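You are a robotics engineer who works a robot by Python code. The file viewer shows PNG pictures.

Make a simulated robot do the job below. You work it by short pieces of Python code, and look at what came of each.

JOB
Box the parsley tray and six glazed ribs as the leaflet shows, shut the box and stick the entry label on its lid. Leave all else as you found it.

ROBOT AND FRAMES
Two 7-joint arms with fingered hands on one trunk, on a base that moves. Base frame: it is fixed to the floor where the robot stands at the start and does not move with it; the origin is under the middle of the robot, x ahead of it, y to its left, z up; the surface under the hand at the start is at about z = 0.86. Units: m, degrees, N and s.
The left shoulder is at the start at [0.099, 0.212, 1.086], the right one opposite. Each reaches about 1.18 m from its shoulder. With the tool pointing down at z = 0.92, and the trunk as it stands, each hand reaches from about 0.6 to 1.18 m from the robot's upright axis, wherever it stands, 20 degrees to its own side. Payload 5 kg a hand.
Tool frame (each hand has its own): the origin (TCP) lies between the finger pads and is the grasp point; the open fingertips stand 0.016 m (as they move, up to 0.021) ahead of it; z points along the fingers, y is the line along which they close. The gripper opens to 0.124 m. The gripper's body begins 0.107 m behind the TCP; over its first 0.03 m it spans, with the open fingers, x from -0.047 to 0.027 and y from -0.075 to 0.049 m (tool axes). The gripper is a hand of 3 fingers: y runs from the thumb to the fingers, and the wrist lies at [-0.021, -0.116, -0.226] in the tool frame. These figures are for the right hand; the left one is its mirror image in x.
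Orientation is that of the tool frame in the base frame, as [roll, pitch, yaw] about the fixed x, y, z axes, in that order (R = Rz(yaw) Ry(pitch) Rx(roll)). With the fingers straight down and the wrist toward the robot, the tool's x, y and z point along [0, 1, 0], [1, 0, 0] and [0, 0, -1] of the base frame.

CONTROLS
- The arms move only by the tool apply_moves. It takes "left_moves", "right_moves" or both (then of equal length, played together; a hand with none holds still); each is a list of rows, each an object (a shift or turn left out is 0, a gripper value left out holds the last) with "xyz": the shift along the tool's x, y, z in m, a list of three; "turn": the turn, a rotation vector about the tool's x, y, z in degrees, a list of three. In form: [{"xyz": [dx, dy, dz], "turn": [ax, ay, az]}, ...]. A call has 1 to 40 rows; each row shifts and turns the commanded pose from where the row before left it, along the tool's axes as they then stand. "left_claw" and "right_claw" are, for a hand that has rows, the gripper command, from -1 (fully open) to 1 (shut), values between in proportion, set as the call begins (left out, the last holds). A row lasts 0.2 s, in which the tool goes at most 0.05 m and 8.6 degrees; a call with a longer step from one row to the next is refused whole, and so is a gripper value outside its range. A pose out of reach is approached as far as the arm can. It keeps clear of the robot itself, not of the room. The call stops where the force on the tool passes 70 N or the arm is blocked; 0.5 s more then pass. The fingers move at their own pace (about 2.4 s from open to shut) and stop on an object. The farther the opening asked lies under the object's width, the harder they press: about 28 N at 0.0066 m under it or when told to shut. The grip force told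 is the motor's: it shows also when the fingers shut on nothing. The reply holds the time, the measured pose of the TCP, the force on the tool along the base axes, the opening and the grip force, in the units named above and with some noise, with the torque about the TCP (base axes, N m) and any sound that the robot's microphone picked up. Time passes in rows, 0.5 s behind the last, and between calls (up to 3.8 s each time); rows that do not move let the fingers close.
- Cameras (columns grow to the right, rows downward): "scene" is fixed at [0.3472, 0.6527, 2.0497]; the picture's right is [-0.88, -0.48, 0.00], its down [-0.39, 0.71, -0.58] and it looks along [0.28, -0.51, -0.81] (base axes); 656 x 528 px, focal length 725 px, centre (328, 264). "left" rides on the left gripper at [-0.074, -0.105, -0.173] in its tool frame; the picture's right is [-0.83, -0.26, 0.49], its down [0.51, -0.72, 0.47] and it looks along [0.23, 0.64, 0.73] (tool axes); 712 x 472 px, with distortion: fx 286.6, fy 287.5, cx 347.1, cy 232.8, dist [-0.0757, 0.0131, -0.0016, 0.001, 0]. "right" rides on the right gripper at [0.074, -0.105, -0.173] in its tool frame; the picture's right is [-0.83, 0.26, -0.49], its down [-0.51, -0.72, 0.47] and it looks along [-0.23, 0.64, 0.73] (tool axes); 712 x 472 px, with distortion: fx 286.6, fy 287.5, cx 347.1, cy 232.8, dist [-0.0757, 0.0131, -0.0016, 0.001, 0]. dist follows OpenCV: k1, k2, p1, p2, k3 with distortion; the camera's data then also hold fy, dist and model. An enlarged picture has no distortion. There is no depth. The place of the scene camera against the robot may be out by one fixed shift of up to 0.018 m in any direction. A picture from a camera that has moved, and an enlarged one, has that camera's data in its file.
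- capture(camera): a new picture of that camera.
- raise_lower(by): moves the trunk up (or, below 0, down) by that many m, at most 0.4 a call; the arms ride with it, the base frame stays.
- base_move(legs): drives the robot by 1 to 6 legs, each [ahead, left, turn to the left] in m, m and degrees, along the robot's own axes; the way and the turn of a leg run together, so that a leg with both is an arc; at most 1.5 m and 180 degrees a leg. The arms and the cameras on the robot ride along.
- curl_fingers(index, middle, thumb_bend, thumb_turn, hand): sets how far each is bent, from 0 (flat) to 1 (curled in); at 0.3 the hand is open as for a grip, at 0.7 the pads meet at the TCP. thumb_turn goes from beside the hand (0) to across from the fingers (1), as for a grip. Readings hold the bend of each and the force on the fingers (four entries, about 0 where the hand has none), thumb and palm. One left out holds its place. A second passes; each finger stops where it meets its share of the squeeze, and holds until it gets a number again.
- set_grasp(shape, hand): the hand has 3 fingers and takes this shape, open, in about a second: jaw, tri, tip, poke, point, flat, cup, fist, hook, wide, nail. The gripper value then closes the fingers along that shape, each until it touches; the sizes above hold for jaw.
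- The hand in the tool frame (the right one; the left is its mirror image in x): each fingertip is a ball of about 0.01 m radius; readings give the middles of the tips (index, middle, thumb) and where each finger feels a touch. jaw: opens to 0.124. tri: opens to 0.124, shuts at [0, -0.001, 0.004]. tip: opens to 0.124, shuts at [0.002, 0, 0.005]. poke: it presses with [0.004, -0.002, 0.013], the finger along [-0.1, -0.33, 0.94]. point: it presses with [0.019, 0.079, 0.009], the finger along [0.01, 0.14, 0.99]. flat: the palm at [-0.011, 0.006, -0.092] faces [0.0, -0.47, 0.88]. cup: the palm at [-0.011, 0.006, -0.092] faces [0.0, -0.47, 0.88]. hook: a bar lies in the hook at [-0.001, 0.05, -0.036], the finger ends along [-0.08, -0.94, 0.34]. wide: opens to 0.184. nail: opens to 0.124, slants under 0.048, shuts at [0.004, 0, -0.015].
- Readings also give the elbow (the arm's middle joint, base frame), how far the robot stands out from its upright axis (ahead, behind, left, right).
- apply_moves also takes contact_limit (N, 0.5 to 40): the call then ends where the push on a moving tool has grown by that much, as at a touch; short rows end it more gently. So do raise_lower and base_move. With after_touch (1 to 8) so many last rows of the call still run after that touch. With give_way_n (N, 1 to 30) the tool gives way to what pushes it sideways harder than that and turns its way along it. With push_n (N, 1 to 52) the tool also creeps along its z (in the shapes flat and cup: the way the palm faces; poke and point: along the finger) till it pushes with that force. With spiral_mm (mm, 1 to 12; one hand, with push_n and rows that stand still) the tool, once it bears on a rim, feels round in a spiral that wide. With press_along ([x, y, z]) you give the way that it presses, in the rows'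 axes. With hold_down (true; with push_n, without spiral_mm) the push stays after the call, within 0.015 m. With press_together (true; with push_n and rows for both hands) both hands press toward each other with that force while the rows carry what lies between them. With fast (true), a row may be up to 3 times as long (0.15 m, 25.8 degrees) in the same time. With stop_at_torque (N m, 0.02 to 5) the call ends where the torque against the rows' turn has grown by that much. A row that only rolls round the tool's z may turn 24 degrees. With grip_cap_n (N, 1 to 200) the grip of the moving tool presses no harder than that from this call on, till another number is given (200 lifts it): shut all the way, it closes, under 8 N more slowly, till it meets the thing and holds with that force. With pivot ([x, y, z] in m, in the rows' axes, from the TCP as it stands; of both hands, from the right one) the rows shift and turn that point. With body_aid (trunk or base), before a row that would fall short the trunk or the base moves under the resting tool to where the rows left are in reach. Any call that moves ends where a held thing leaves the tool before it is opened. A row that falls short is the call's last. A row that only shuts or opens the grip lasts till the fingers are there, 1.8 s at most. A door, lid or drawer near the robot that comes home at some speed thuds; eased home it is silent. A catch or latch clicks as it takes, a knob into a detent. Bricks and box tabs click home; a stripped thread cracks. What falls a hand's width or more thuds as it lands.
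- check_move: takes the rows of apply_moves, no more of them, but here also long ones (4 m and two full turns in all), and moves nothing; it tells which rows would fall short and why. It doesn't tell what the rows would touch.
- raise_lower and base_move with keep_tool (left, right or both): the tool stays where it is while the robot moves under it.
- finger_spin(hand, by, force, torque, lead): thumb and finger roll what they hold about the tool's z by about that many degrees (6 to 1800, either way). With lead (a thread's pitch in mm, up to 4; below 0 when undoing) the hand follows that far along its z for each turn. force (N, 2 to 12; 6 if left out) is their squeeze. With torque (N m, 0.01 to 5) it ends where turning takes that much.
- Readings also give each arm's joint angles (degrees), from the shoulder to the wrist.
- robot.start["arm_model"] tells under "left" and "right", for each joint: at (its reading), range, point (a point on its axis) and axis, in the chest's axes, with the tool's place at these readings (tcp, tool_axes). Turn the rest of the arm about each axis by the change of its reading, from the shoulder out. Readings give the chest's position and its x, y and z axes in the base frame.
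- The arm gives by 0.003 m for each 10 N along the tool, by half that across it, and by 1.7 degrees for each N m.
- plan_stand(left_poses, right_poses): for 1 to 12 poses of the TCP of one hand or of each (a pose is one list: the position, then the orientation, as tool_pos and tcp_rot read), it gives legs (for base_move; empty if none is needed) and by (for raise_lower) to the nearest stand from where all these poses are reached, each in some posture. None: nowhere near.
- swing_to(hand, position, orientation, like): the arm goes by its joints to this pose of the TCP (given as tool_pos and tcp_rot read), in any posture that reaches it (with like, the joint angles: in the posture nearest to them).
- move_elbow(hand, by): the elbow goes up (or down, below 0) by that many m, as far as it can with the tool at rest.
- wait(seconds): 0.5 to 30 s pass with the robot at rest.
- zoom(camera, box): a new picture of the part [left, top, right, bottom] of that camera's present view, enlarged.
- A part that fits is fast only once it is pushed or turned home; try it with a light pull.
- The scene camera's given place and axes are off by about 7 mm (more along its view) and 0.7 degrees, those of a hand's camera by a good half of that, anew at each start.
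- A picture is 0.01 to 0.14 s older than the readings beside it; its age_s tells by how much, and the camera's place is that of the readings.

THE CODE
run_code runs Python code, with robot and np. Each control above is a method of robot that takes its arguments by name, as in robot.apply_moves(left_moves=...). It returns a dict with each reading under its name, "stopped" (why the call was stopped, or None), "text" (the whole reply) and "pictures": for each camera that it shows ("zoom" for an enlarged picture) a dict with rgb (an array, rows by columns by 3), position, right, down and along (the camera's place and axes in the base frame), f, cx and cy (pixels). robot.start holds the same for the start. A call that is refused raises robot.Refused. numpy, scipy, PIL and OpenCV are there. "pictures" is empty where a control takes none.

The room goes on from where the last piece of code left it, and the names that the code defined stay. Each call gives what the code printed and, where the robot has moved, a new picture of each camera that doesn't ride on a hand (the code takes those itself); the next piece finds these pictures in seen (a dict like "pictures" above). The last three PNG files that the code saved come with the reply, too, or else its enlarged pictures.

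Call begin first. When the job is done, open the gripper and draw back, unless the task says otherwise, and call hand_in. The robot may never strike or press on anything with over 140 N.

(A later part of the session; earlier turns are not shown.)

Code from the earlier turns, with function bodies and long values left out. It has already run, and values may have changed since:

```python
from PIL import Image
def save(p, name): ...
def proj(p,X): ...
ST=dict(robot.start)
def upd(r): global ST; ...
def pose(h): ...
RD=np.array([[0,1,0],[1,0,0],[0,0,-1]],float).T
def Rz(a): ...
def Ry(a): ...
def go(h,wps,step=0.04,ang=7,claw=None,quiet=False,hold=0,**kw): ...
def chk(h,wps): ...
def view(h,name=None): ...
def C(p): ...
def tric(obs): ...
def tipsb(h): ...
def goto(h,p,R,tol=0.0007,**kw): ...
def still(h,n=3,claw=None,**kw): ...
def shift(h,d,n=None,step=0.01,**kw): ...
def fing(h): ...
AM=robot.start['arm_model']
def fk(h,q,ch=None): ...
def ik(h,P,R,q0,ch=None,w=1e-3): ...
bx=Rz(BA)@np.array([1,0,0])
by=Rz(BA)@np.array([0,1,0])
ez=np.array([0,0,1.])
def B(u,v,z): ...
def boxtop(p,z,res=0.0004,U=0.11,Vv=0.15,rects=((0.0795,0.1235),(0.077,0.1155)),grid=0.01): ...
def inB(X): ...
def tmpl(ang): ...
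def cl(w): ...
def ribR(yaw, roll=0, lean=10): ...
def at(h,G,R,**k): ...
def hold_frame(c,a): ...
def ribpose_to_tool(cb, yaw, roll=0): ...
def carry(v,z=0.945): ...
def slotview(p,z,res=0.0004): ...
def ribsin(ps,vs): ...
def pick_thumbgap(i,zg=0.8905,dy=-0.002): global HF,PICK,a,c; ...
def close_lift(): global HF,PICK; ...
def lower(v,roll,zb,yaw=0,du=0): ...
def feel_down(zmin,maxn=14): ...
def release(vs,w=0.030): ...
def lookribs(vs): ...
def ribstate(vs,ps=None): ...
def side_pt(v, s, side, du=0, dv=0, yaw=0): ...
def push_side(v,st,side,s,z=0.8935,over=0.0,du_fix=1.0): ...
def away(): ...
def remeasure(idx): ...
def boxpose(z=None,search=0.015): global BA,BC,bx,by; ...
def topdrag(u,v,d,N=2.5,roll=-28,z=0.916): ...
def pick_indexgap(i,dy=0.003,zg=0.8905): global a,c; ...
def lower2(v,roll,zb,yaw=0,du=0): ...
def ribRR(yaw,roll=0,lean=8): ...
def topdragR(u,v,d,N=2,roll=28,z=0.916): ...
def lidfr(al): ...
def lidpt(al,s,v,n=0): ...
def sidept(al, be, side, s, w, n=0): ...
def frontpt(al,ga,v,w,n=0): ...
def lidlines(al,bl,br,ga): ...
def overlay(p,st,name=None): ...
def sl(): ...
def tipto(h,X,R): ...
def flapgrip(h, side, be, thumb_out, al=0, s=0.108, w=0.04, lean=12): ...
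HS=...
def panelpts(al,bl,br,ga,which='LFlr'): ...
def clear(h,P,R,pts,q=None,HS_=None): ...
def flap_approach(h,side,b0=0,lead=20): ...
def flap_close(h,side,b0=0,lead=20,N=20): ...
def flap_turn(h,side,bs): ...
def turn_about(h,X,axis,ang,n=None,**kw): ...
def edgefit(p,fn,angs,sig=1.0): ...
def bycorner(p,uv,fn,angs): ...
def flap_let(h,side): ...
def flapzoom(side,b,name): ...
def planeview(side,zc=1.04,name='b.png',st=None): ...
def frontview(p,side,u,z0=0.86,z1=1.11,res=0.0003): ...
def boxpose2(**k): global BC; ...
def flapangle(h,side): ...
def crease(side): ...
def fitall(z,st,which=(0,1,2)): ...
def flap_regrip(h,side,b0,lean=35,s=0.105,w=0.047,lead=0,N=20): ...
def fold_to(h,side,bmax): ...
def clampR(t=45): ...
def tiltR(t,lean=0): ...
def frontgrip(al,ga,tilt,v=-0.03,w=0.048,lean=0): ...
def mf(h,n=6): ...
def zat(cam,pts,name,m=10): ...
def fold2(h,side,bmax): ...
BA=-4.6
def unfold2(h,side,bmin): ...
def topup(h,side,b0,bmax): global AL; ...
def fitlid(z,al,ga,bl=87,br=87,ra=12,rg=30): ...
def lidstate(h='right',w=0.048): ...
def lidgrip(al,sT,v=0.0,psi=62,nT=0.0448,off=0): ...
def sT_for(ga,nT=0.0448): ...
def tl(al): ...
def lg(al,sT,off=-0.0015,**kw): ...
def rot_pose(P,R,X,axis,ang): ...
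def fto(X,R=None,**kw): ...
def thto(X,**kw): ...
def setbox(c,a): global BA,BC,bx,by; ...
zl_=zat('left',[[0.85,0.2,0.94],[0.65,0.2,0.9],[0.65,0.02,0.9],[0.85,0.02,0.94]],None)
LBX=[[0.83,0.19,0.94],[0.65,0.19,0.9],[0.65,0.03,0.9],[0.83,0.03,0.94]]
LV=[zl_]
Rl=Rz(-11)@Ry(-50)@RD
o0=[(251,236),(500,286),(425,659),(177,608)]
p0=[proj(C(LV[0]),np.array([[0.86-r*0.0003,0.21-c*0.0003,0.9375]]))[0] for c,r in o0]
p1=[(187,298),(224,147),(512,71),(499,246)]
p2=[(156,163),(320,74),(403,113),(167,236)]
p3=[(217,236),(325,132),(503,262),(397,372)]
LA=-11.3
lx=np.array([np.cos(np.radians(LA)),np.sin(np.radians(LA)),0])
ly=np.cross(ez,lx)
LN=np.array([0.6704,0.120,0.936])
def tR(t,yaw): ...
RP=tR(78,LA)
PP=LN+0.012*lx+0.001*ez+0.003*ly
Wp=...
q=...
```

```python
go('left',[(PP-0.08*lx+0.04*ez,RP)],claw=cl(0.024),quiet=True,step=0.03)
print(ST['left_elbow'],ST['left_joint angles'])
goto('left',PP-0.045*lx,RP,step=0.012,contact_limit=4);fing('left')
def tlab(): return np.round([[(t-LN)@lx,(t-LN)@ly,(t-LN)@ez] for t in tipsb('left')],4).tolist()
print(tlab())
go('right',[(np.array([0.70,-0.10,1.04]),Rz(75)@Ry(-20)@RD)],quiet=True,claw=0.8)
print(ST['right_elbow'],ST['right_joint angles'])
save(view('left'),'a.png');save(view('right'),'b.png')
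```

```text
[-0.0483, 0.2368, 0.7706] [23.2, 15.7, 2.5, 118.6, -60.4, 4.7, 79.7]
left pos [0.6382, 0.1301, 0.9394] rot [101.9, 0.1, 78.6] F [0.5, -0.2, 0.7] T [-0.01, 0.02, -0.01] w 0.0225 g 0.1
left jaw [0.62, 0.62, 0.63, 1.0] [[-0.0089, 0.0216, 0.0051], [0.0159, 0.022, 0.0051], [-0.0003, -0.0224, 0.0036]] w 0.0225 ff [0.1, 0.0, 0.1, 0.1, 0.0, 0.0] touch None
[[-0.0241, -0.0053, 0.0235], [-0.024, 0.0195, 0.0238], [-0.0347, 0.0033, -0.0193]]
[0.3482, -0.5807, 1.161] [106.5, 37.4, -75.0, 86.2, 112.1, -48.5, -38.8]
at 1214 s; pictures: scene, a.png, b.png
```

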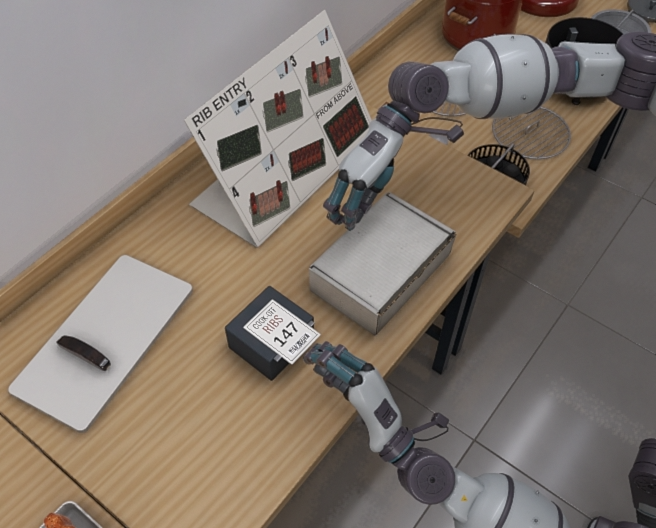

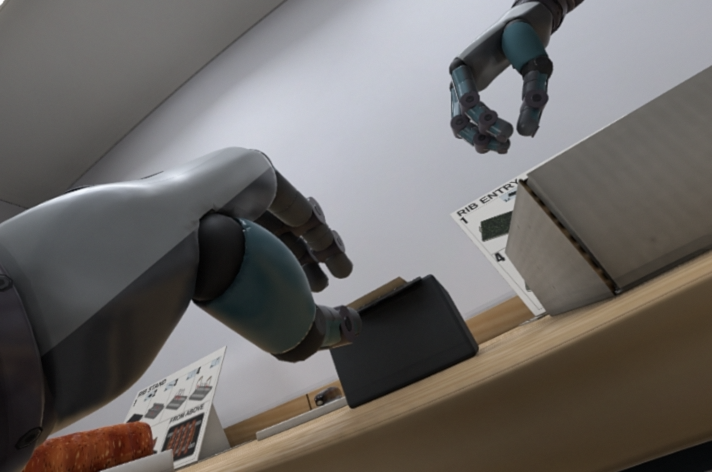

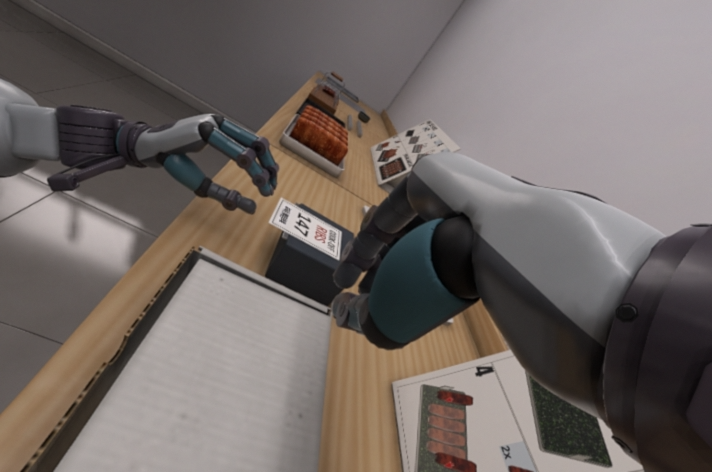

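```python
r=upd(robot.move_elbow(hand='left',by=0.12));print(r['stopped'],ST['left_elbow'],ST['left_joint angles'])
PP=LN+0.0115*lx+0.0012*ez-0.002*ly
goto('left',PP-0.025*lx,RP,step=0.008,contact_limit=3)
goto('left',PP,RP,step=0.005,contact_limit=2.5);fing('left');print(tlab());print(ST['left_elbow'],ST['left_joint angles'])
ZT=[LN+0.05*lx+0.04*ly+0.03*ez,LN-0.04*lx-0.04*ly-0.04*ez,LN+0.05*lx-0.04*ly-0.04*ez,LN-0.04*lx+0.04*ly+0.03*ez]
zat('left',ZT,'a.png');zat('right',ZT,'b.png')
```

```text
None [-0.0116, 0.3568, 0.8236] [28.2, 32.7, -14.6, 110.7, 67.9, 18.9, -39.5]
left pos [0.6549, 0.1217, 0.9379] rot [102.2, 0.1, 78.7] F [0.8, -0.2, -0.2] T [0.02, -0.01, 0.03] w 0.023 g 0.1
left pos [0.6798, 0.1158, 0.9373] rot [102.1, 0.1, 78.8] F [0.6, 0.5, 0.6] T [0.0, 0.0, -0.03] w 0.023 g 0.1
left jaw [0.62, 0.62, 0.63, 1.0] [[-0.0089, 0.0216, 0.0051], [0.0159, 0.022, 0.0051], [-0.0005, -0.0234, 0.0042]] w 0.023 ff [0.0, 0.1, 0.0, 0.1, 0.1, 0.1] touch None
[[0.0196, -0.0111, 0.0214], [0.0196, 0.0137, 0.0217], [0.0092, -0.0028, -0.0225]]
[0.0292, 0.333, 0.8148] [33.7, 29.7, -16.5, 105.7, 66.8, 17.2, -39.3]
at 1223 s; pictures: scene, a.png, b.png
```

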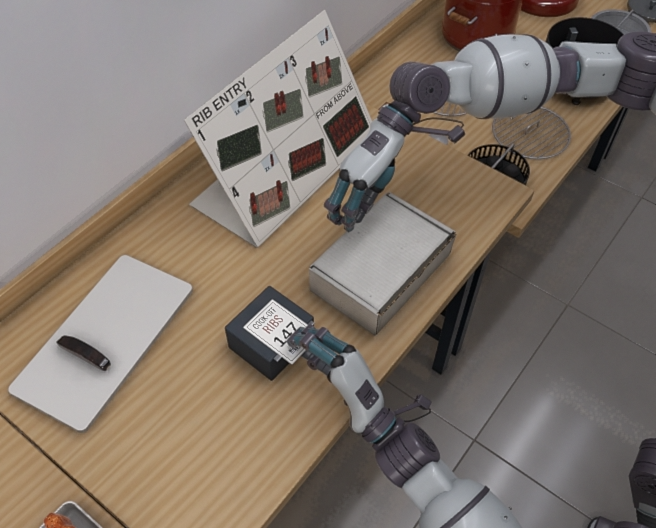

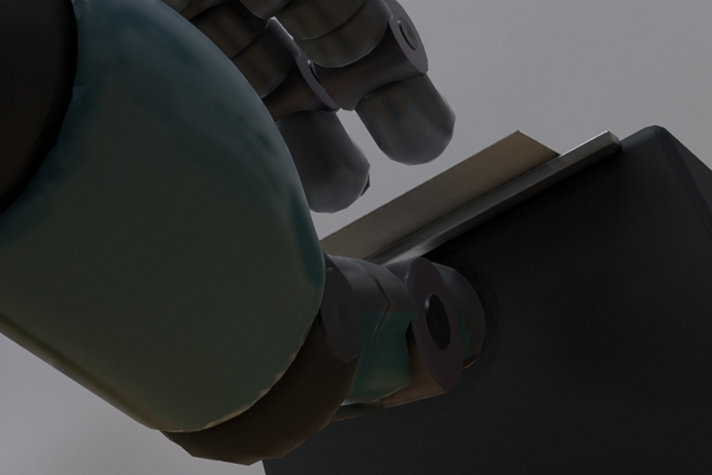

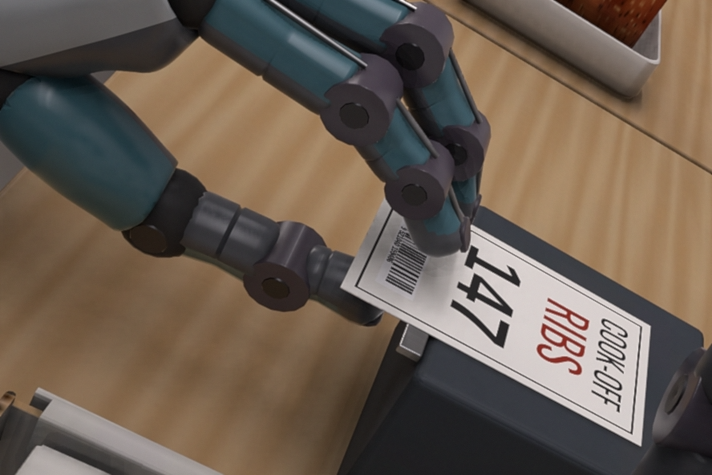

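```python
still('left',2,claw=cl(0.010),grip_cap_n=10);still('left',5,claw=1);fing('left');print(tlab());mf('left',4)
zat('right',ZT,'a.png')
for i in range(3):
    r=shift('left',0.003*ez,step=0.0015,quiet=True,contact_limit=8);f=mf('left',4)
    if r['stopped']: break
fing('left')
ZT2=[LN+0.13*lx+0.05*ly+0.03*ez,LN-0.03*lx-0.05*ly-0.04*ez,LN+0.13*lx-0.05*ly-0.04*ez,LN-0.03*lx+0.05*ly+0.04*ez]
zat('right',ZT2,'b.png');zat('scene',ZT2,'c.png')
```

```text
left jaw [0.7, 0.7, 0.7, 1.0] [[-0.0076, 0.007, 0.005], [0.016, 0.0073, 0.0049], [0.0003, -0.01, 0.0034]] w 0.0 ff [6.7, 2.7, 0.1, 0.1, 8.2, 0.0] touch [[-0.0082, -0.0003, 0.0063], [0.0168, -0.0004, 0.0058], [-0.0002, -0.0025, 0.001]]
[[0.0169, -0.0101, 0.0073], [0.0169, 0.0135, 0.0076], [0.0118, -0.0022, -0.009]]
left meanF [1.5, -0.61, 0.93] T [-0.02, -0.07, -0.01] ff [6.6, 2.7, 0.1, 0.0, 8.2, 0.0]
left meanF [-0.05, -0.13, 0.46] T [-0.06, -0.03, 0.01] ff [6.2, 2.7, 0.0, 0.0, 8.6, 0.0]
left meanF [-0.17, -0.04, 0.28] T [0.0, -0.01, 0.0] ff [6.1, 2.5, 0.0, 0.1, 8.4, 0.1]
left meanF [0.2, 0.14, 0.15] T [0.04, -0.04, -0.01] ff [5.8, 2.6, 0.1, 0.1, 8.2, 0.0]
left jaw [0.7, 0.71, 0.7, 1.0] [[-0.0092, 0.0071, 0.0053], [0.0163, 0.0066, 0.0035], [0.0003, -0.01, 0.0034]] w 0.0 ff [5.8, 2.6, 0.1, 0.1, 8.2, 0.0] touch [[-0.0089, -0.0009, 0.006], [0.0163, 0.0005, 0.0046], [-0.0006, -0.0023, 0.0021]]
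at 1232 s; pictures: scene, a.png, b.png, c.png
```

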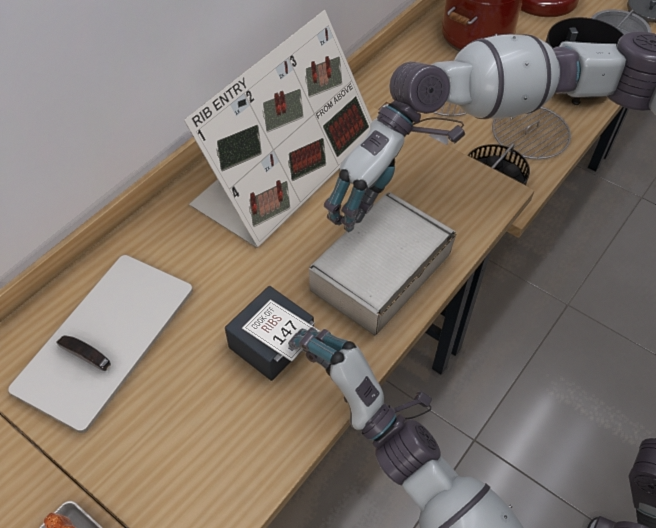

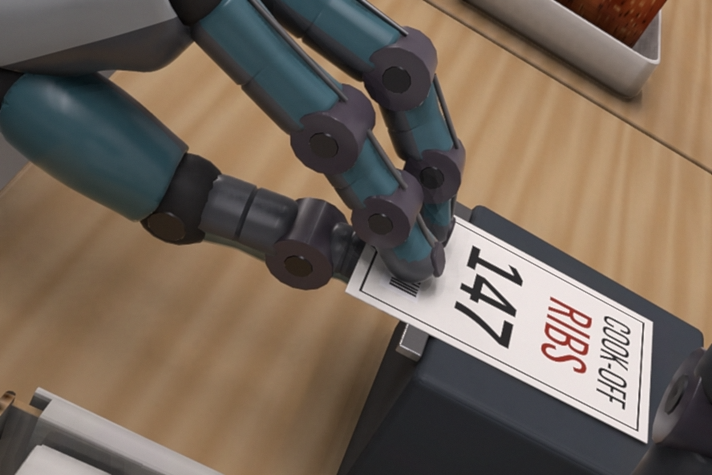

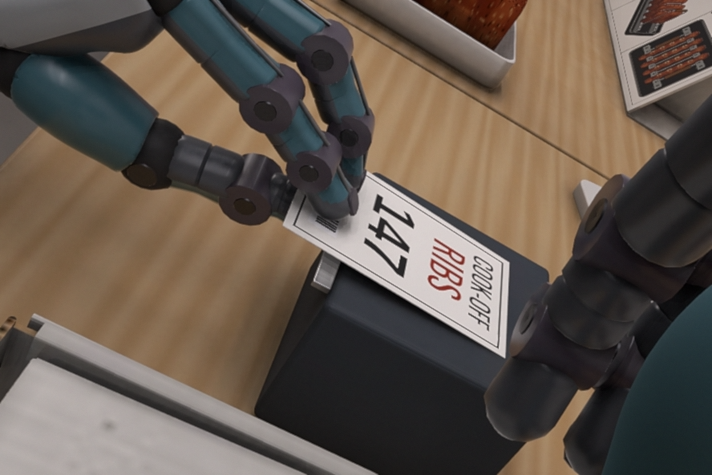

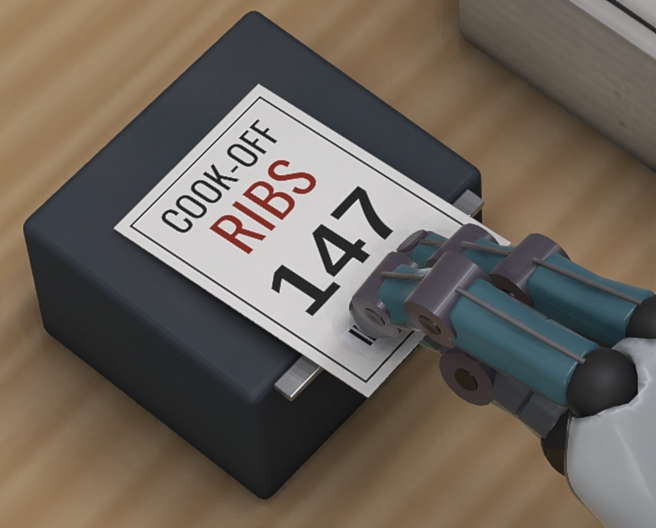

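```python
r=shift('left',0.025*ez,step=0.005,quiet=True,contact_limit=6);mf('left',4)
r=shift('left',0.04*ez-0.02*lx,step=0.01,quiet=True);mf('left',4);fing('left')
P,R=pose('left')
ZH=[P+0.12*lx+0.05*ly+0.01*ez,P-0.03*lx-0.05*ly-0.05*ez,P+0.12*lx-0.05*ly-0.05*ez,P-0.03*lx+0.05*ly+0.02*ez]
HV3=[zat('left',ZH,'a.png'),zat('right',ZH,'b.png'),zat('scene',ZH,'c.png')]
```

```text
left meanF [0.07, -0.07, 0.18] T [-0.01, -0.02, -0.01] ff [5.5, 2.8, 0.0, 0.0, 8.4, 0.1]
left meanF [-0.02, -0.1, 0.16] T [0.04, 0.05, 0.02] ff [5.9, 3.0, 0.0, 0.0, 8.8, 0.0]
left jaw [0.7, 0.7, 0.71, 1.0] [[-0.009, 0.0059, 0.0054], [0.0149, 0.0077, 0.0044], [0.0007, -0.0095, 0.003]] w 0.0 ff [5.9, 3.0, 0.0, 0.0, 8.8, 0.0] touch [[-0.0088, -0.0013, 0.0043], [0.0162, -0.0007, 0.0037], [0.0003, -0.0004, 0.0039]]
at 1237 s; pictures: scene, a.png, b.png, c.png
```

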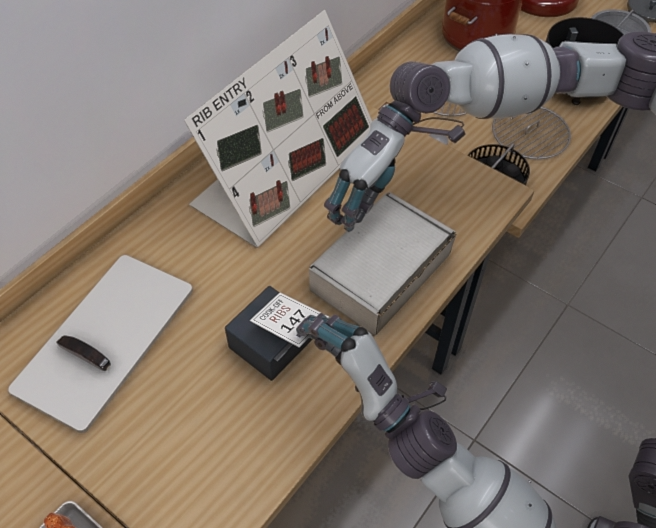

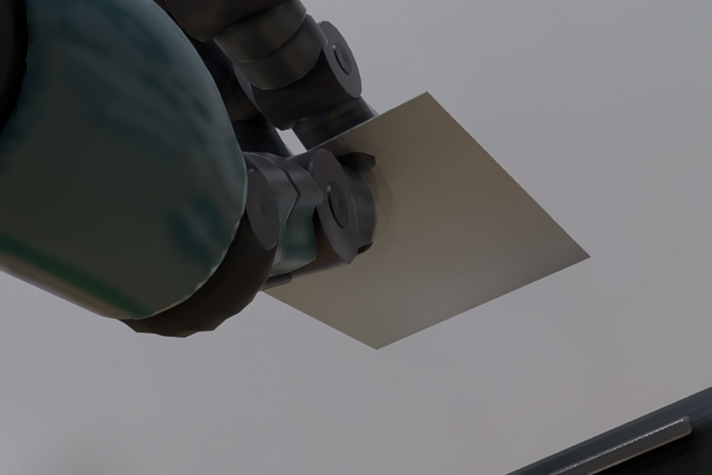

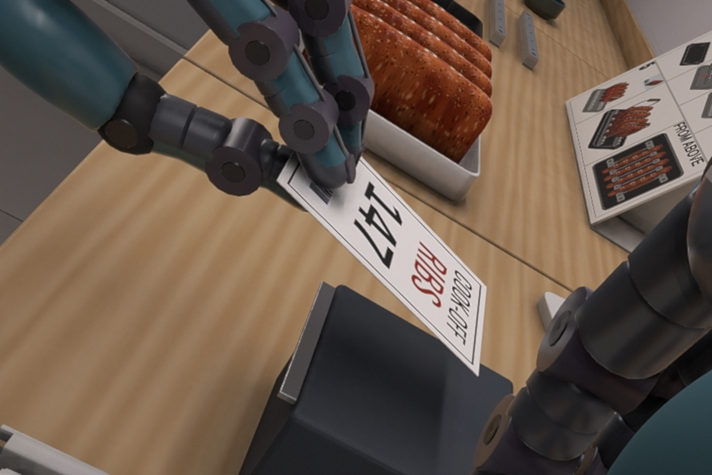

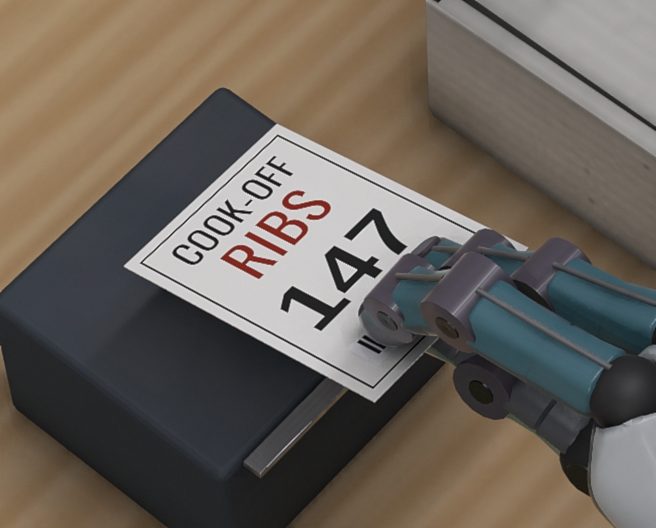

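```python
P,R=pose('left')
FL=tric([(HV3[0],376,349),(HV3[1],486,285),(HV3[2],124,266)])
FR=tric([(HV3[0],590,257),(HV3[1],478,375),(HV3[2],277,124)])
NR=tric([(HV3[0],427,92),(HV3[1],276,181)])
print(FL,FR,NR)
FLt,FRt,NRt=[R.T@(x[0]-P) for x in (FL,FR,NR)]
print(FLt,FRt,NRt,np.linalg.norm(FLt-FRt),np.linalg.norm(FRt-NRt))
ea=(FR[0]-NR[0]);ea/=np.linalg.norm(ea);eb=FL[0]-FR[0];eb-=ea*(eb@ea);eb/=np.linalg.norm(eb)
print('tilt',np.degrees(np.arcsin(ea[2])),'roll',np.degrees(np.arcsin(eb[2])),'yaw',np.degrees(np.arctan2(ea[1],ea[0])))
LRt=R.T@np.stack([ea,eb,np.cross(ea,eb)],1);LFt=(FLt+FRt)/2
print(LRt,LFt)
print([np.round(LRt.T@(np.array(t)-LFt),4) for t in ST['left_fingertips']])
print(HS)
```

```text
(array([0.7685, 0.1393, 0.9835]), [0.0009, 0.0009, 0.0005]) (array([0.7541, 0.0648, 0.9804]), [0.0011, 0.0011, 0.0007]) (array([0.6461, 0.0843, 1.0116]), [0.0012, 0.0012])
[ 0.0414 -0.0064  0.1049] [-0.0345 -0.0094  0.1061] [-0.0366 -0.002  -0.0077] 0.07598542622679871 0.11409170351189678
tilt -15.855438477842332 roll 2.360730939599839 yaw -10.233648142819161
[[ 0.0184  0.9991 -0.0394]
 [-0.0655  0.0405  0.997 ]
 [ 0.9977 -0.0157  0.0662]] [ 0.0035 -0.0079  0.1055]
[array([-0.101 , -0.0103,  0.0076]), array([-0.1017,  0.0137,  0.0084]), array([-0.1022, -0.0012, -0.0083])]
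[[ 0.008  0.011  0.005  0.011]
 [-0.016  0.011  0.005  0.011]
 [ 0.008  0.024 -0.01   0.012]
 [-0.016  0.024 -0.01   0.012]
 [ 0.009  0.04  -0.04   0.014]
 [-0.017  0.04  -0.04   0.014]
 [ 0.012  0.042 -0.095  0.016]
 [-0.02   0.042 -0.095  0.016]
 [ 0.    -0.011  0.004  0.011]
 [ 0.002 -0.025 -0.018  0.014]
 [ 0.004 -0.04  -0.06   0.018]
 [ 0.005 -0.033 -0.1    0.024]
 [-0.005  0.    -0.125  0.033]
 [-0.005 -0.05  -0.15   0.035]
 [-0.015 -0.085 -0.185  0.04 ]
 [-0.021 -0.116 -0.226  0.065]
 [ 0.074 -0.105 -0.173  0.022]]
at 1237 s; pictures: none, as the robot has not moved
```

```python
go('right',[(B(0.0,-0.33,1.04),Rz(BA+75)@Ry(-20)@RD)],quiet=True)
print(ST['right_elbow'])
def labpose(tau,u,v,z):
    t=np.radians(tau);a=bx*np.cos(t)-ez*np.sin(t);Rw=np.stack([a,by,np.cross(a,by)],1);R=Rw@LRt.T
    return B(u,v,z)-R@LFt,R
Wl=[labpose(22,0.058,0.15,0.995),labpose(30,0.058,0.0,0.975),labpose(30,0.060,0.0,0.945)]
print(chk('left',Wl))
go('left',Wl[:2],step=0.02,ang=4,quiet=True);print(ST['left_elbow'],ST['left_joint angles'])
goto('left',*Wl[2],step=0.008,contact_limit=4);fing('left')
ZL=[B(0.09,0.13,0.93),B(-0.09,-0.13,0.93),B(0.09,-0.13,0.93),B(-0.09,0.13,0.93),B(-0.05,0,1.03)]
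zr=zat('right',ZL,'a.png');zs=zat('scene',ZL,'b.png')
Image.fromarray(boxtop(zs,0.9365)).save('c.png')
```

```text
[0.1009, -0.7722, 1.1909]
every row is in reach
left fingertips at the last pose, as now bent (base frame): [[0.621, -0.145, 1.001], [0.627, -0.121, 1.001], [0.614, -0.135, 0.988]]
[0.0089, -0.0145, 0.7704] [30.3, -13.4, -15.5, 124.2, -7.6, -28.5, -4.1]
left pos [0.6153, -0.1337, 0.9972] rot [116.1, 2.4, 79.3] F [-0.3, -0.5, -0.4] T [-0.01, 0.01, 0.0] w 0.0 g 10.0
left jaw [0.7, 0.7, 0.7, 1.0] [[-0.0083, 0.0069, 0.0046], [0.0158, 0.0081, 0.0045], [0.0007, -0.0095, 0.003]] w 0.0 ff [5.3, 2.9, 0.1, 0.0, 8.4, 0.0] touch [[-0.0085, 0.0006, 0.0052], [0.0152, -0.0003, 0.0035], [0.0003, -0.0007, 0.0033]]
at 1246 s; pictures: scene, a.png, b.png, c.png
```

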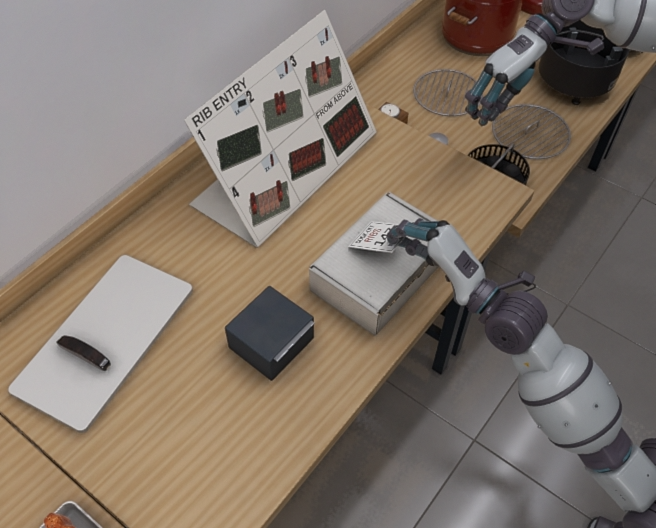

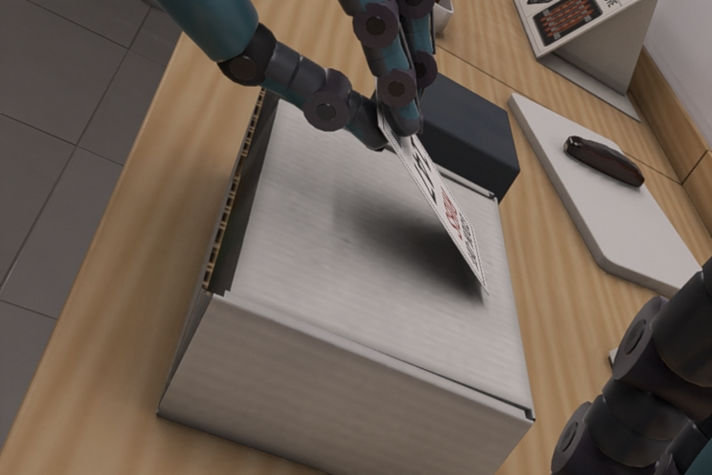

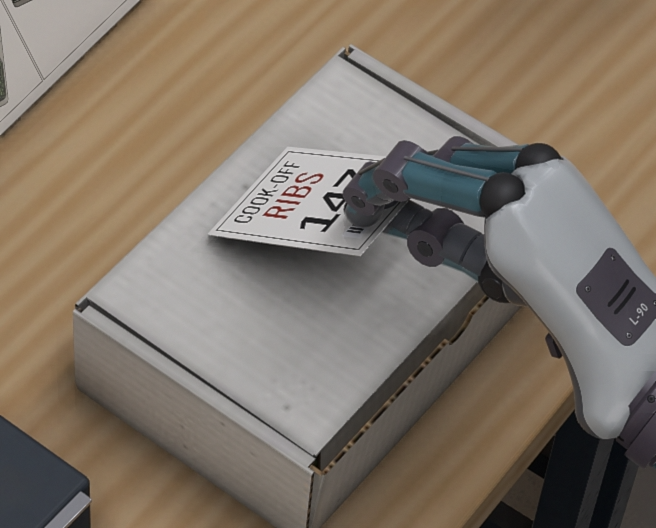

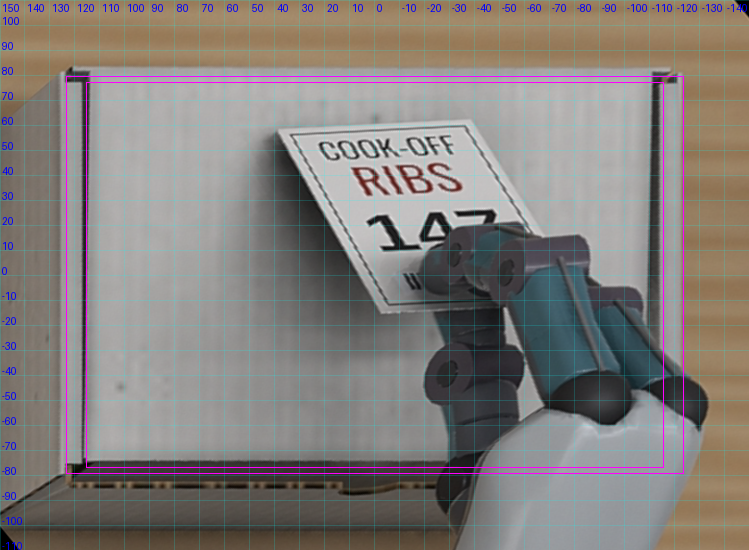

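```python
a=tric([(zr,488,294),(zs,287,147)]);b=tric([(zr,469,221),(zs,209,235)])
print(inB(a[0]),a[1],inB(b[0]),b[1])
for nm,o in (('lid back right',[(zr,527,406),(zs,339,55)]),('lid back left',[(zr,494,199),(zs,91,305)]),('lid front left',[(zr,279,98),(zs,315,456)])):
    x=tric(o);print(nm,inB(x[0]),x[1])
zr2=zat('right',[B(0.08,0.05,0.93),B(0.03,-0.05,0.93),B(0.08,-0.05,0.93),B(0.03,0.05,0.96)],'a.png',m=3)
```

```text
[ 0.0594 -0.0335  0.9426] [0.0001, 0.0001] [0.0529 0.0438 0.9436] [0.0008, 0.0008]
lid back right [ 0.0809 -0.1124  0.9348] [0.0007, 0.0007]
lid back left [0.0796 0.1147 0.9344] [0.0021, 0.0021]
lid front left [-0.0725  0.1131  0.9306] [0.0001, 0.0001]
at 1246 s; pictures: a.png
```

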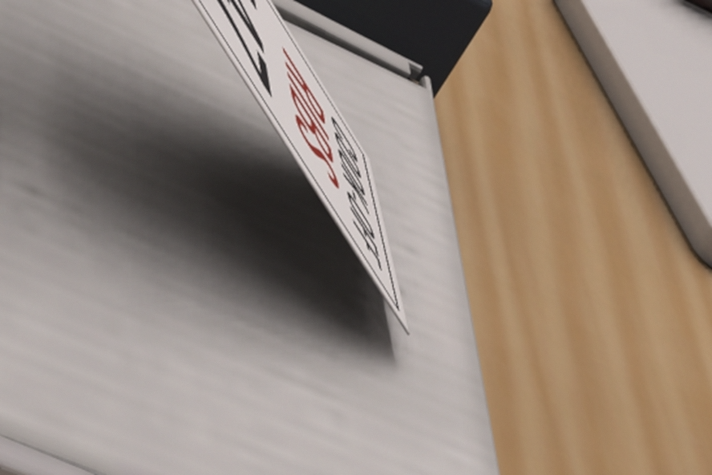

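```python
P,R=pose('left');X=P+R@LFt;nrm=(R@LRt)[:,2]
P2,R2=rot_pose(P,R,X,nrm,-3.5)
P2=P2+0.004*bx-0.004*by
goto('left',P2-0.003*ez,R2,step=0.005)
zs=zat('scene',ZL,None);Image.fromarray(boxtop(zs,0.940)).save('c.png')
goto('left',P2-0.0105*ez,R2,step=0.003,contact_limit=3);mf('left',4);fing('left')
ZL2=[B(0.085,0.05,0.93),B(-0.07,-0.05,0.93),B(0.085,-0.05,0.93),B(-0.07,0.05,1.02)]
zr=zat('right',ZL2,'a.png',m=3);zs=zat('scene',ZL,None)
Image.fromarray(boxtop(zs,0.9345)).save('b.png')
```

```text
left pos [0.6198, -0.1326, 0.9936] rot [116.1, 4.1, 75.8] F [-0.2, -0.2, 0.4] T [-0.05, 0.01, -0.01] w 0.0 g 10.0
left pos [0.6182, -0.132, 0.9873] rot [116.1, 4.1, 76.4] F [0.1, -0.1, -0.5] T [-0.02, -0.02, 0.01] w 0.0 g 10.3
left meanF [0.02, -0.26, 0.32] T [-0.03, 0.02, -0.02] ff [5.4, 3.2, 0.0, 0.1, 8.5, 0.0]
left jaw [0.7, 0.7, 0.69, 1.0] [[-0.0084, 0.0058, 0.0049], [0.0156, 0.0081, 0.0039], [0.0007, -0.0095, 0.003]] w 0.0 ff [5.4, 3.2, 0.0, 0.1, 8.5, 0.0] touch [[-0.0088, -0.0009, 0.0043], [0.0158, 0.0004, 0.0037], [0.0002, -0.0016, 0.0026]]
at 1251 s; pictures: scene, c.png, a.png, b.png
```

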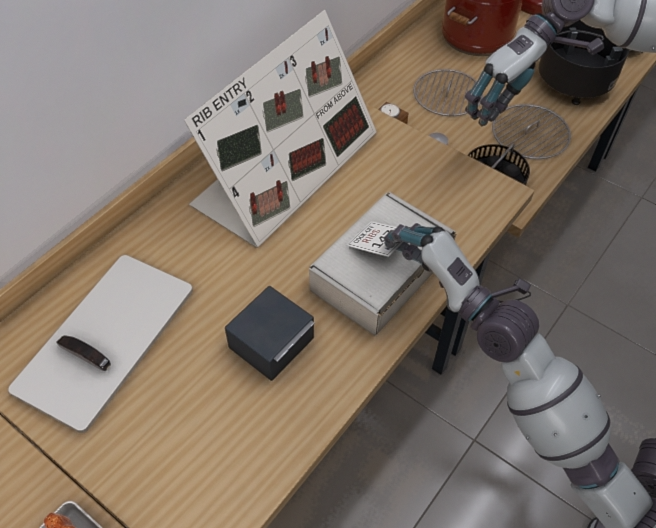

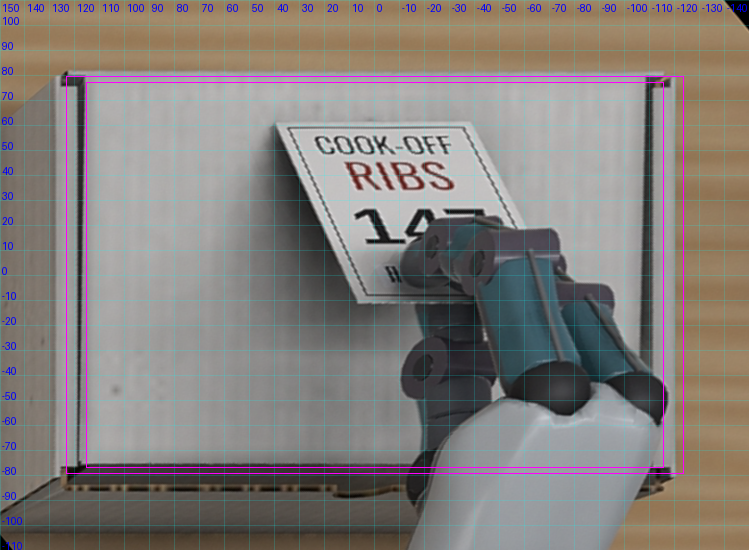

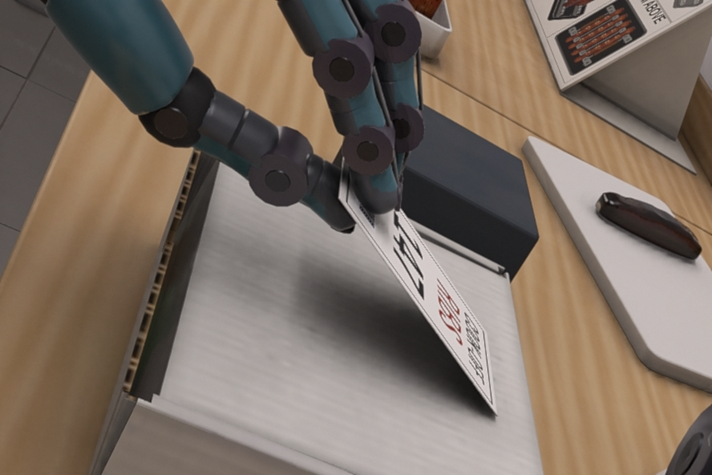

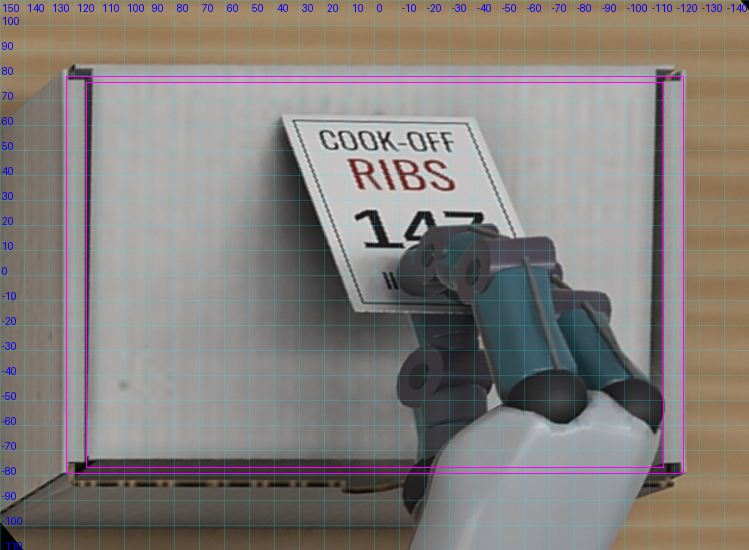

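```python
r=upd(robot.curl_fingers(index=0.58,middle=0.58,hand='left'));fing('left');print(r['stopped'])
zat('right',ZL2,'a.png',m=3)
r=shift('left',-0.007*bx,step=0.0035,quiet=True,hold=1)
zr=zat('right',ZL2,'b.png',m=3);zs=zat('scene',ZL,None)
Image.fromarray(boxtop(zs,0.9345)).save('c.png')
```

```text
left fingers [0.6, 0.65, 0.72, 1.0] [[-0.0085, 0.0177, 0.0078], [0.0151, 0.0175, 0.0031], [-0.0006, -0.01, 0.0027]] w 0.013 ff [0.0, 0.1, 0.1, 0.1, 0.1, 0.0] touch None
None
at 1253 s; pictures: scene, a.png, b.png, c.png
```

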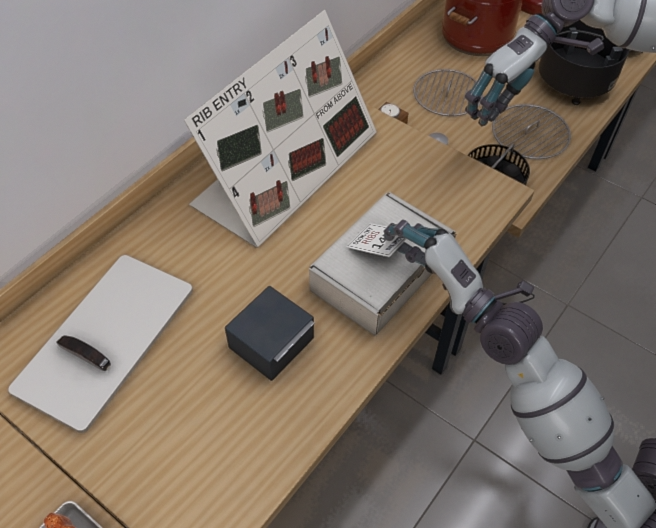

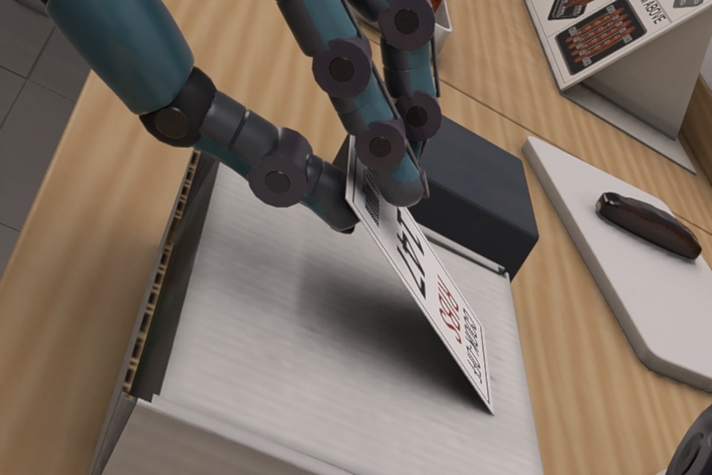

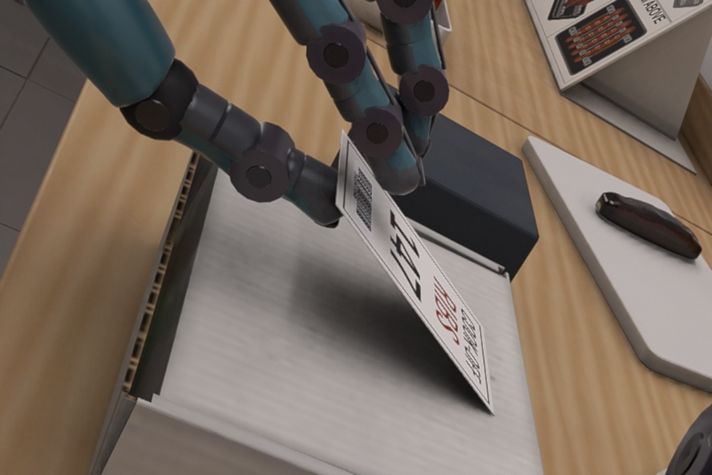

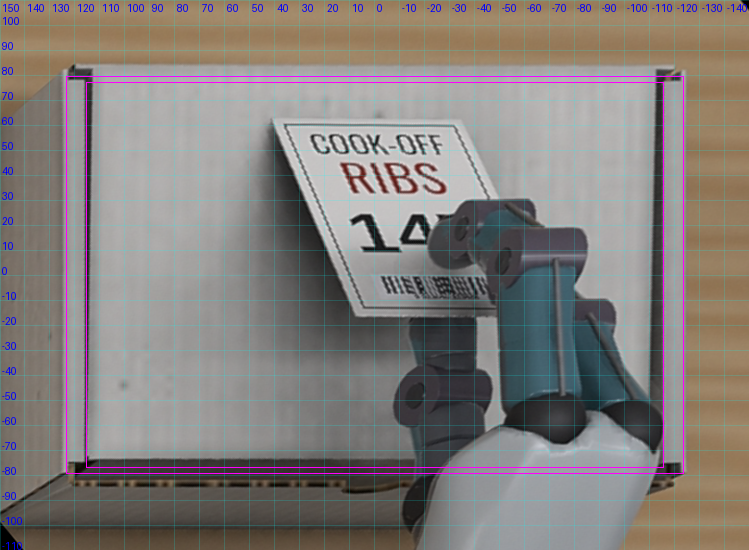

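```python
P,R=pose('left');T0=inB(tipsb('left')[2]);print(T0,np.hypot(0.0625-T0[0],T0[2]-0.9345))
W=[]
for rad,dz in ((0.110,0.036),(0.111,0.029),(0.113,0.024),(0.120,0.023),(0.130,0.024)):
    T=B(0.0625-np.sqrt(rad**2-dz**2),T0[1],0.9345+dz);W.append((P+T-B(*T0),R))
r=go('left',W[:3],step=0.003,quiet=True,hold=1,contact_limit=3);mf('left',3)
zat('right',ZL2,'a.png',m=3)
if not r['stopped']:
    r=go('left',W[3:],step=0.004,quiet=True,hold=1)
zr=zat('right',ZL2,'b.png',m=3);zs=zat('scene',ZL,None)
Image.fromarray(boxtop(zs,0.934)).save('c.png')
```

```text
[-0.0385  0.0001  0.9763] 0.10929349966573643
left meanF [0.02, -0.15, -0.05] T [0.0, -0.01, 0.0] ff [0.1, 0.0, 0.0, 0.0, 0.0, 0.1]
at 1258 s; pictures: scene, a.png, b.png, c.png
```

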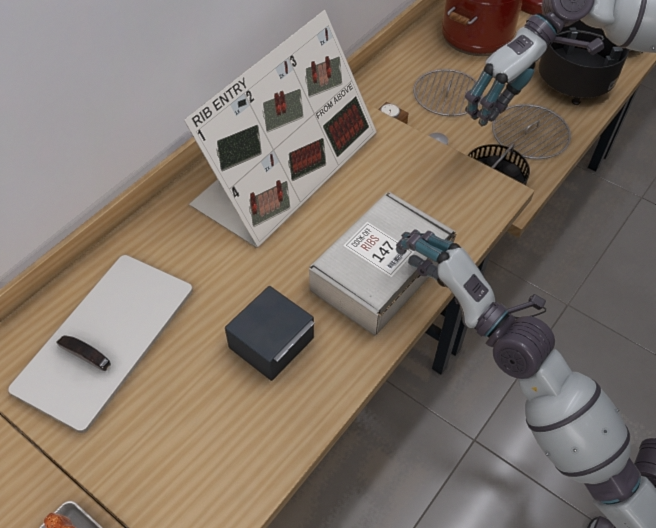

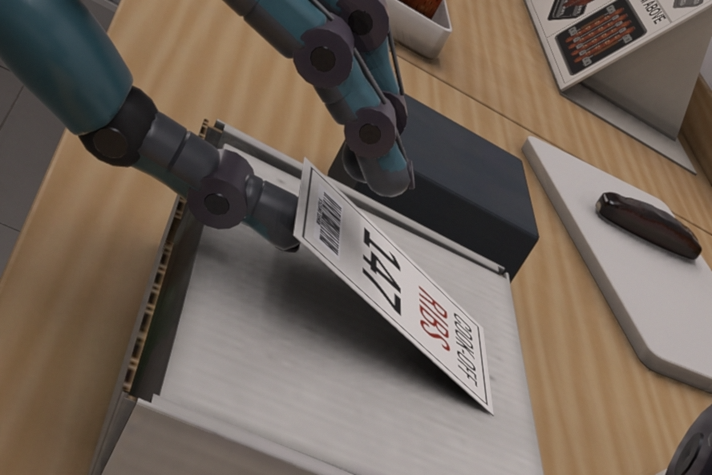

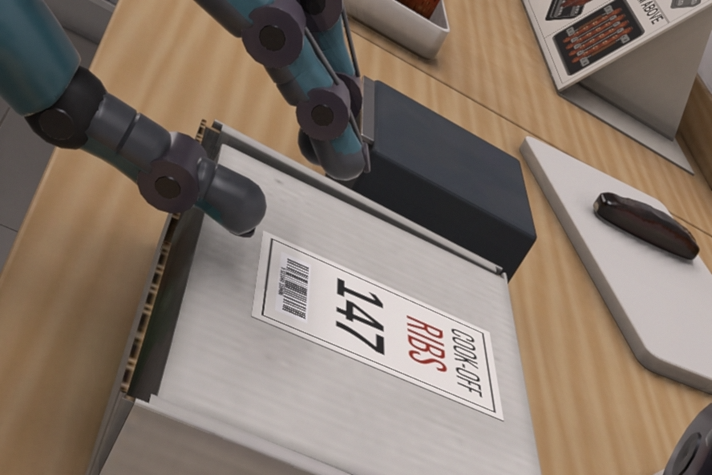

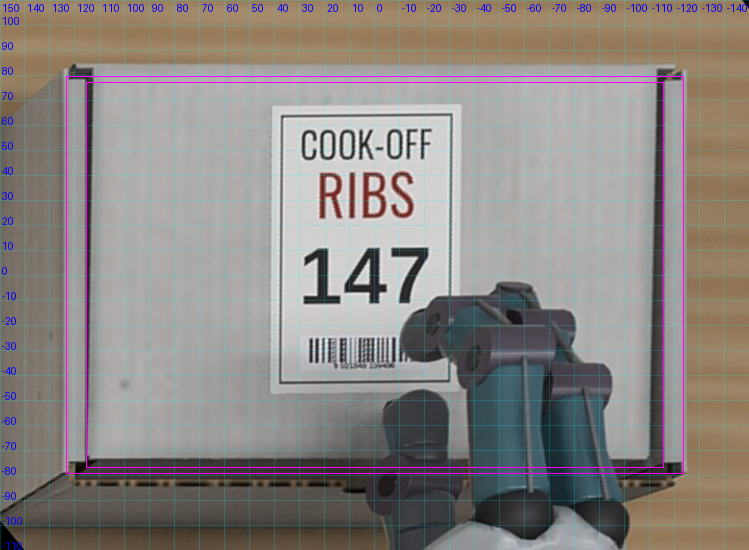

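```python
P,R=pose('left')
go('left',[(P+0.05*ez-0.02*bx,R)],step=0.012,quiet=True)
upd(robot.set_grasp(shape='jaw',hand='left'))
go('left',[(B(-0.07,0.15,1.07),tR(55,BA)),(B(-0.02,0.30,1.08),clampR())],claw=0.8,quiet=True,step=0.03)
print(ST['left_elbow'],ST['left_joint angles'])
RR=tiltR(30)
go('right',[(B(-0.02,-0.2,1.06),Rz(BA+30)@Ry(-25)@RD),(B(0.03,0.005,1.02),RR)],quiet=True,claw=cl(0.001))
still('right',3);fing('right');print(np.round([inB(t) for t in tipsb('right')],4).tolist(),ST['right_elbow'])
zat('left',ZL,'a.png')
```

```text
[0.2417, 0.3889, 0.9736] [70.9, 37.2, -9.2, 90.5, 79.4, -83.1, 25.1]
right jaw [0.7, 0.71, 0.7, 1.0] [[0.0087, 0.0064, 0.0043], [-0.0156, 0.0041, 0.0042], [-0.0003, -0.0041, 0.0026]] w 0.0001 ff [0.0, 0.0, 0.0, 0.0, 0.1, 0.0] touch None
[[0.0355, 0.0156, 1.0172], [0.0337, -0.0087, 1.0162], [0.0257, 0.0065, 1.0134]] [0.3562, -0.5388, 1.0907]
at 1270 s; pictures: scene, a.png
```

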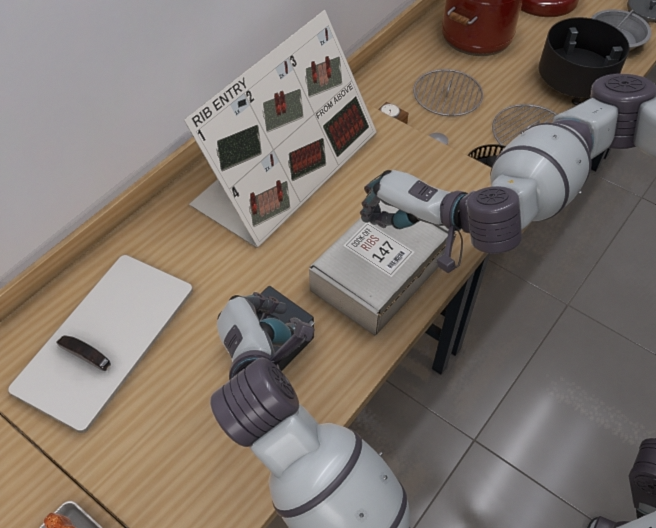

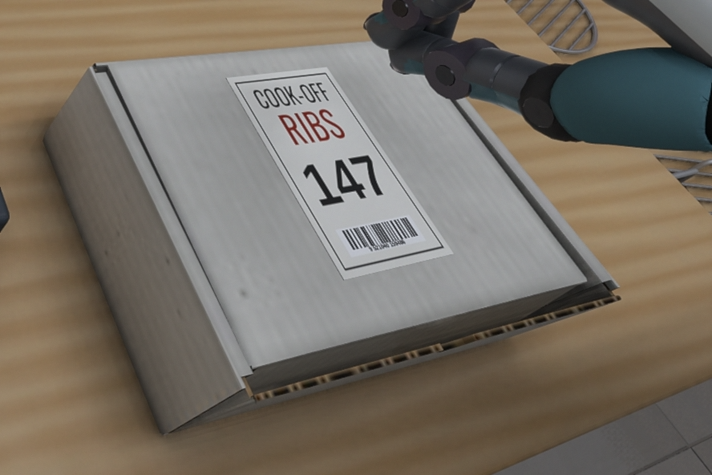

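```python
RR=tiltR(8);print(chk('right',[(B(0.05,0.02,0.96),RR),(B(-0.03,-0.02,0.96),RR)]))
def dab(u,v,N):
    go('right',[(B(u,v+0.003,0.965),RR)],quiet=True,step=0.02,hold=1)
    r=go('right',[(B(u,v+0.003,0.943),RR)],quiet=True,step=0.003,contact_limit=2)
    r=still('right',10,push_n=N);print((u,v),'z',round(r['right_tool_pos'][2],4),'F',r['right_mean force'],r['stopped'],[l for l in r['text'].split('\n') if any(k in l.lower() for k in('click','sound','heard','thud'))])
    shift('right',0.018*ez,step=0.008,quiet=True)
dab(0.046,0.003,8);dab(0.012,0.003,6)
zs=zat('left',ZL,'a.png')
```

```text
every row is in reach
right fingertips at the last pose, as now bent (base frame): [[0.622, -0.145, 0.958], [0.615, -0.168, 0.958], [0.609, -0.153, 0.958]]
right pos [0.6926, -0.142, 0.9523] rot [172.1, 0.2, 78.6] F [-0.8, -0.1, 0.0] T [-0.01, 0.02, -0.01] w 0.0001 g 19.7
STOPPED: stopped in row 7 (right hand): the force on the tool changed by as much as was asked; the commanded pose now lies on the row's line, as far along as the tool got
(0.046, 0.003) z 0.9521 F [-1.33, 0.48, 7.33] None []
right pos [0.659, -0.1358, 0.9508] rot [172.1, 0.0, 79.1] F [-0.4, 0.4, -0.1] T [-0.01, 0.0, 0.0] w 0.0001 g 19.8
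STOPPED: stopped in row 7 (right hand): the force on the tool changed by as much as was asked; the commanded pose now lies on the row's line, as far along as the tool got
(0.012, 0.003) z 0.9505 F [-0.44, -0.18, 5.89] None []
at 1286 s; pictures: scene, a.png
```

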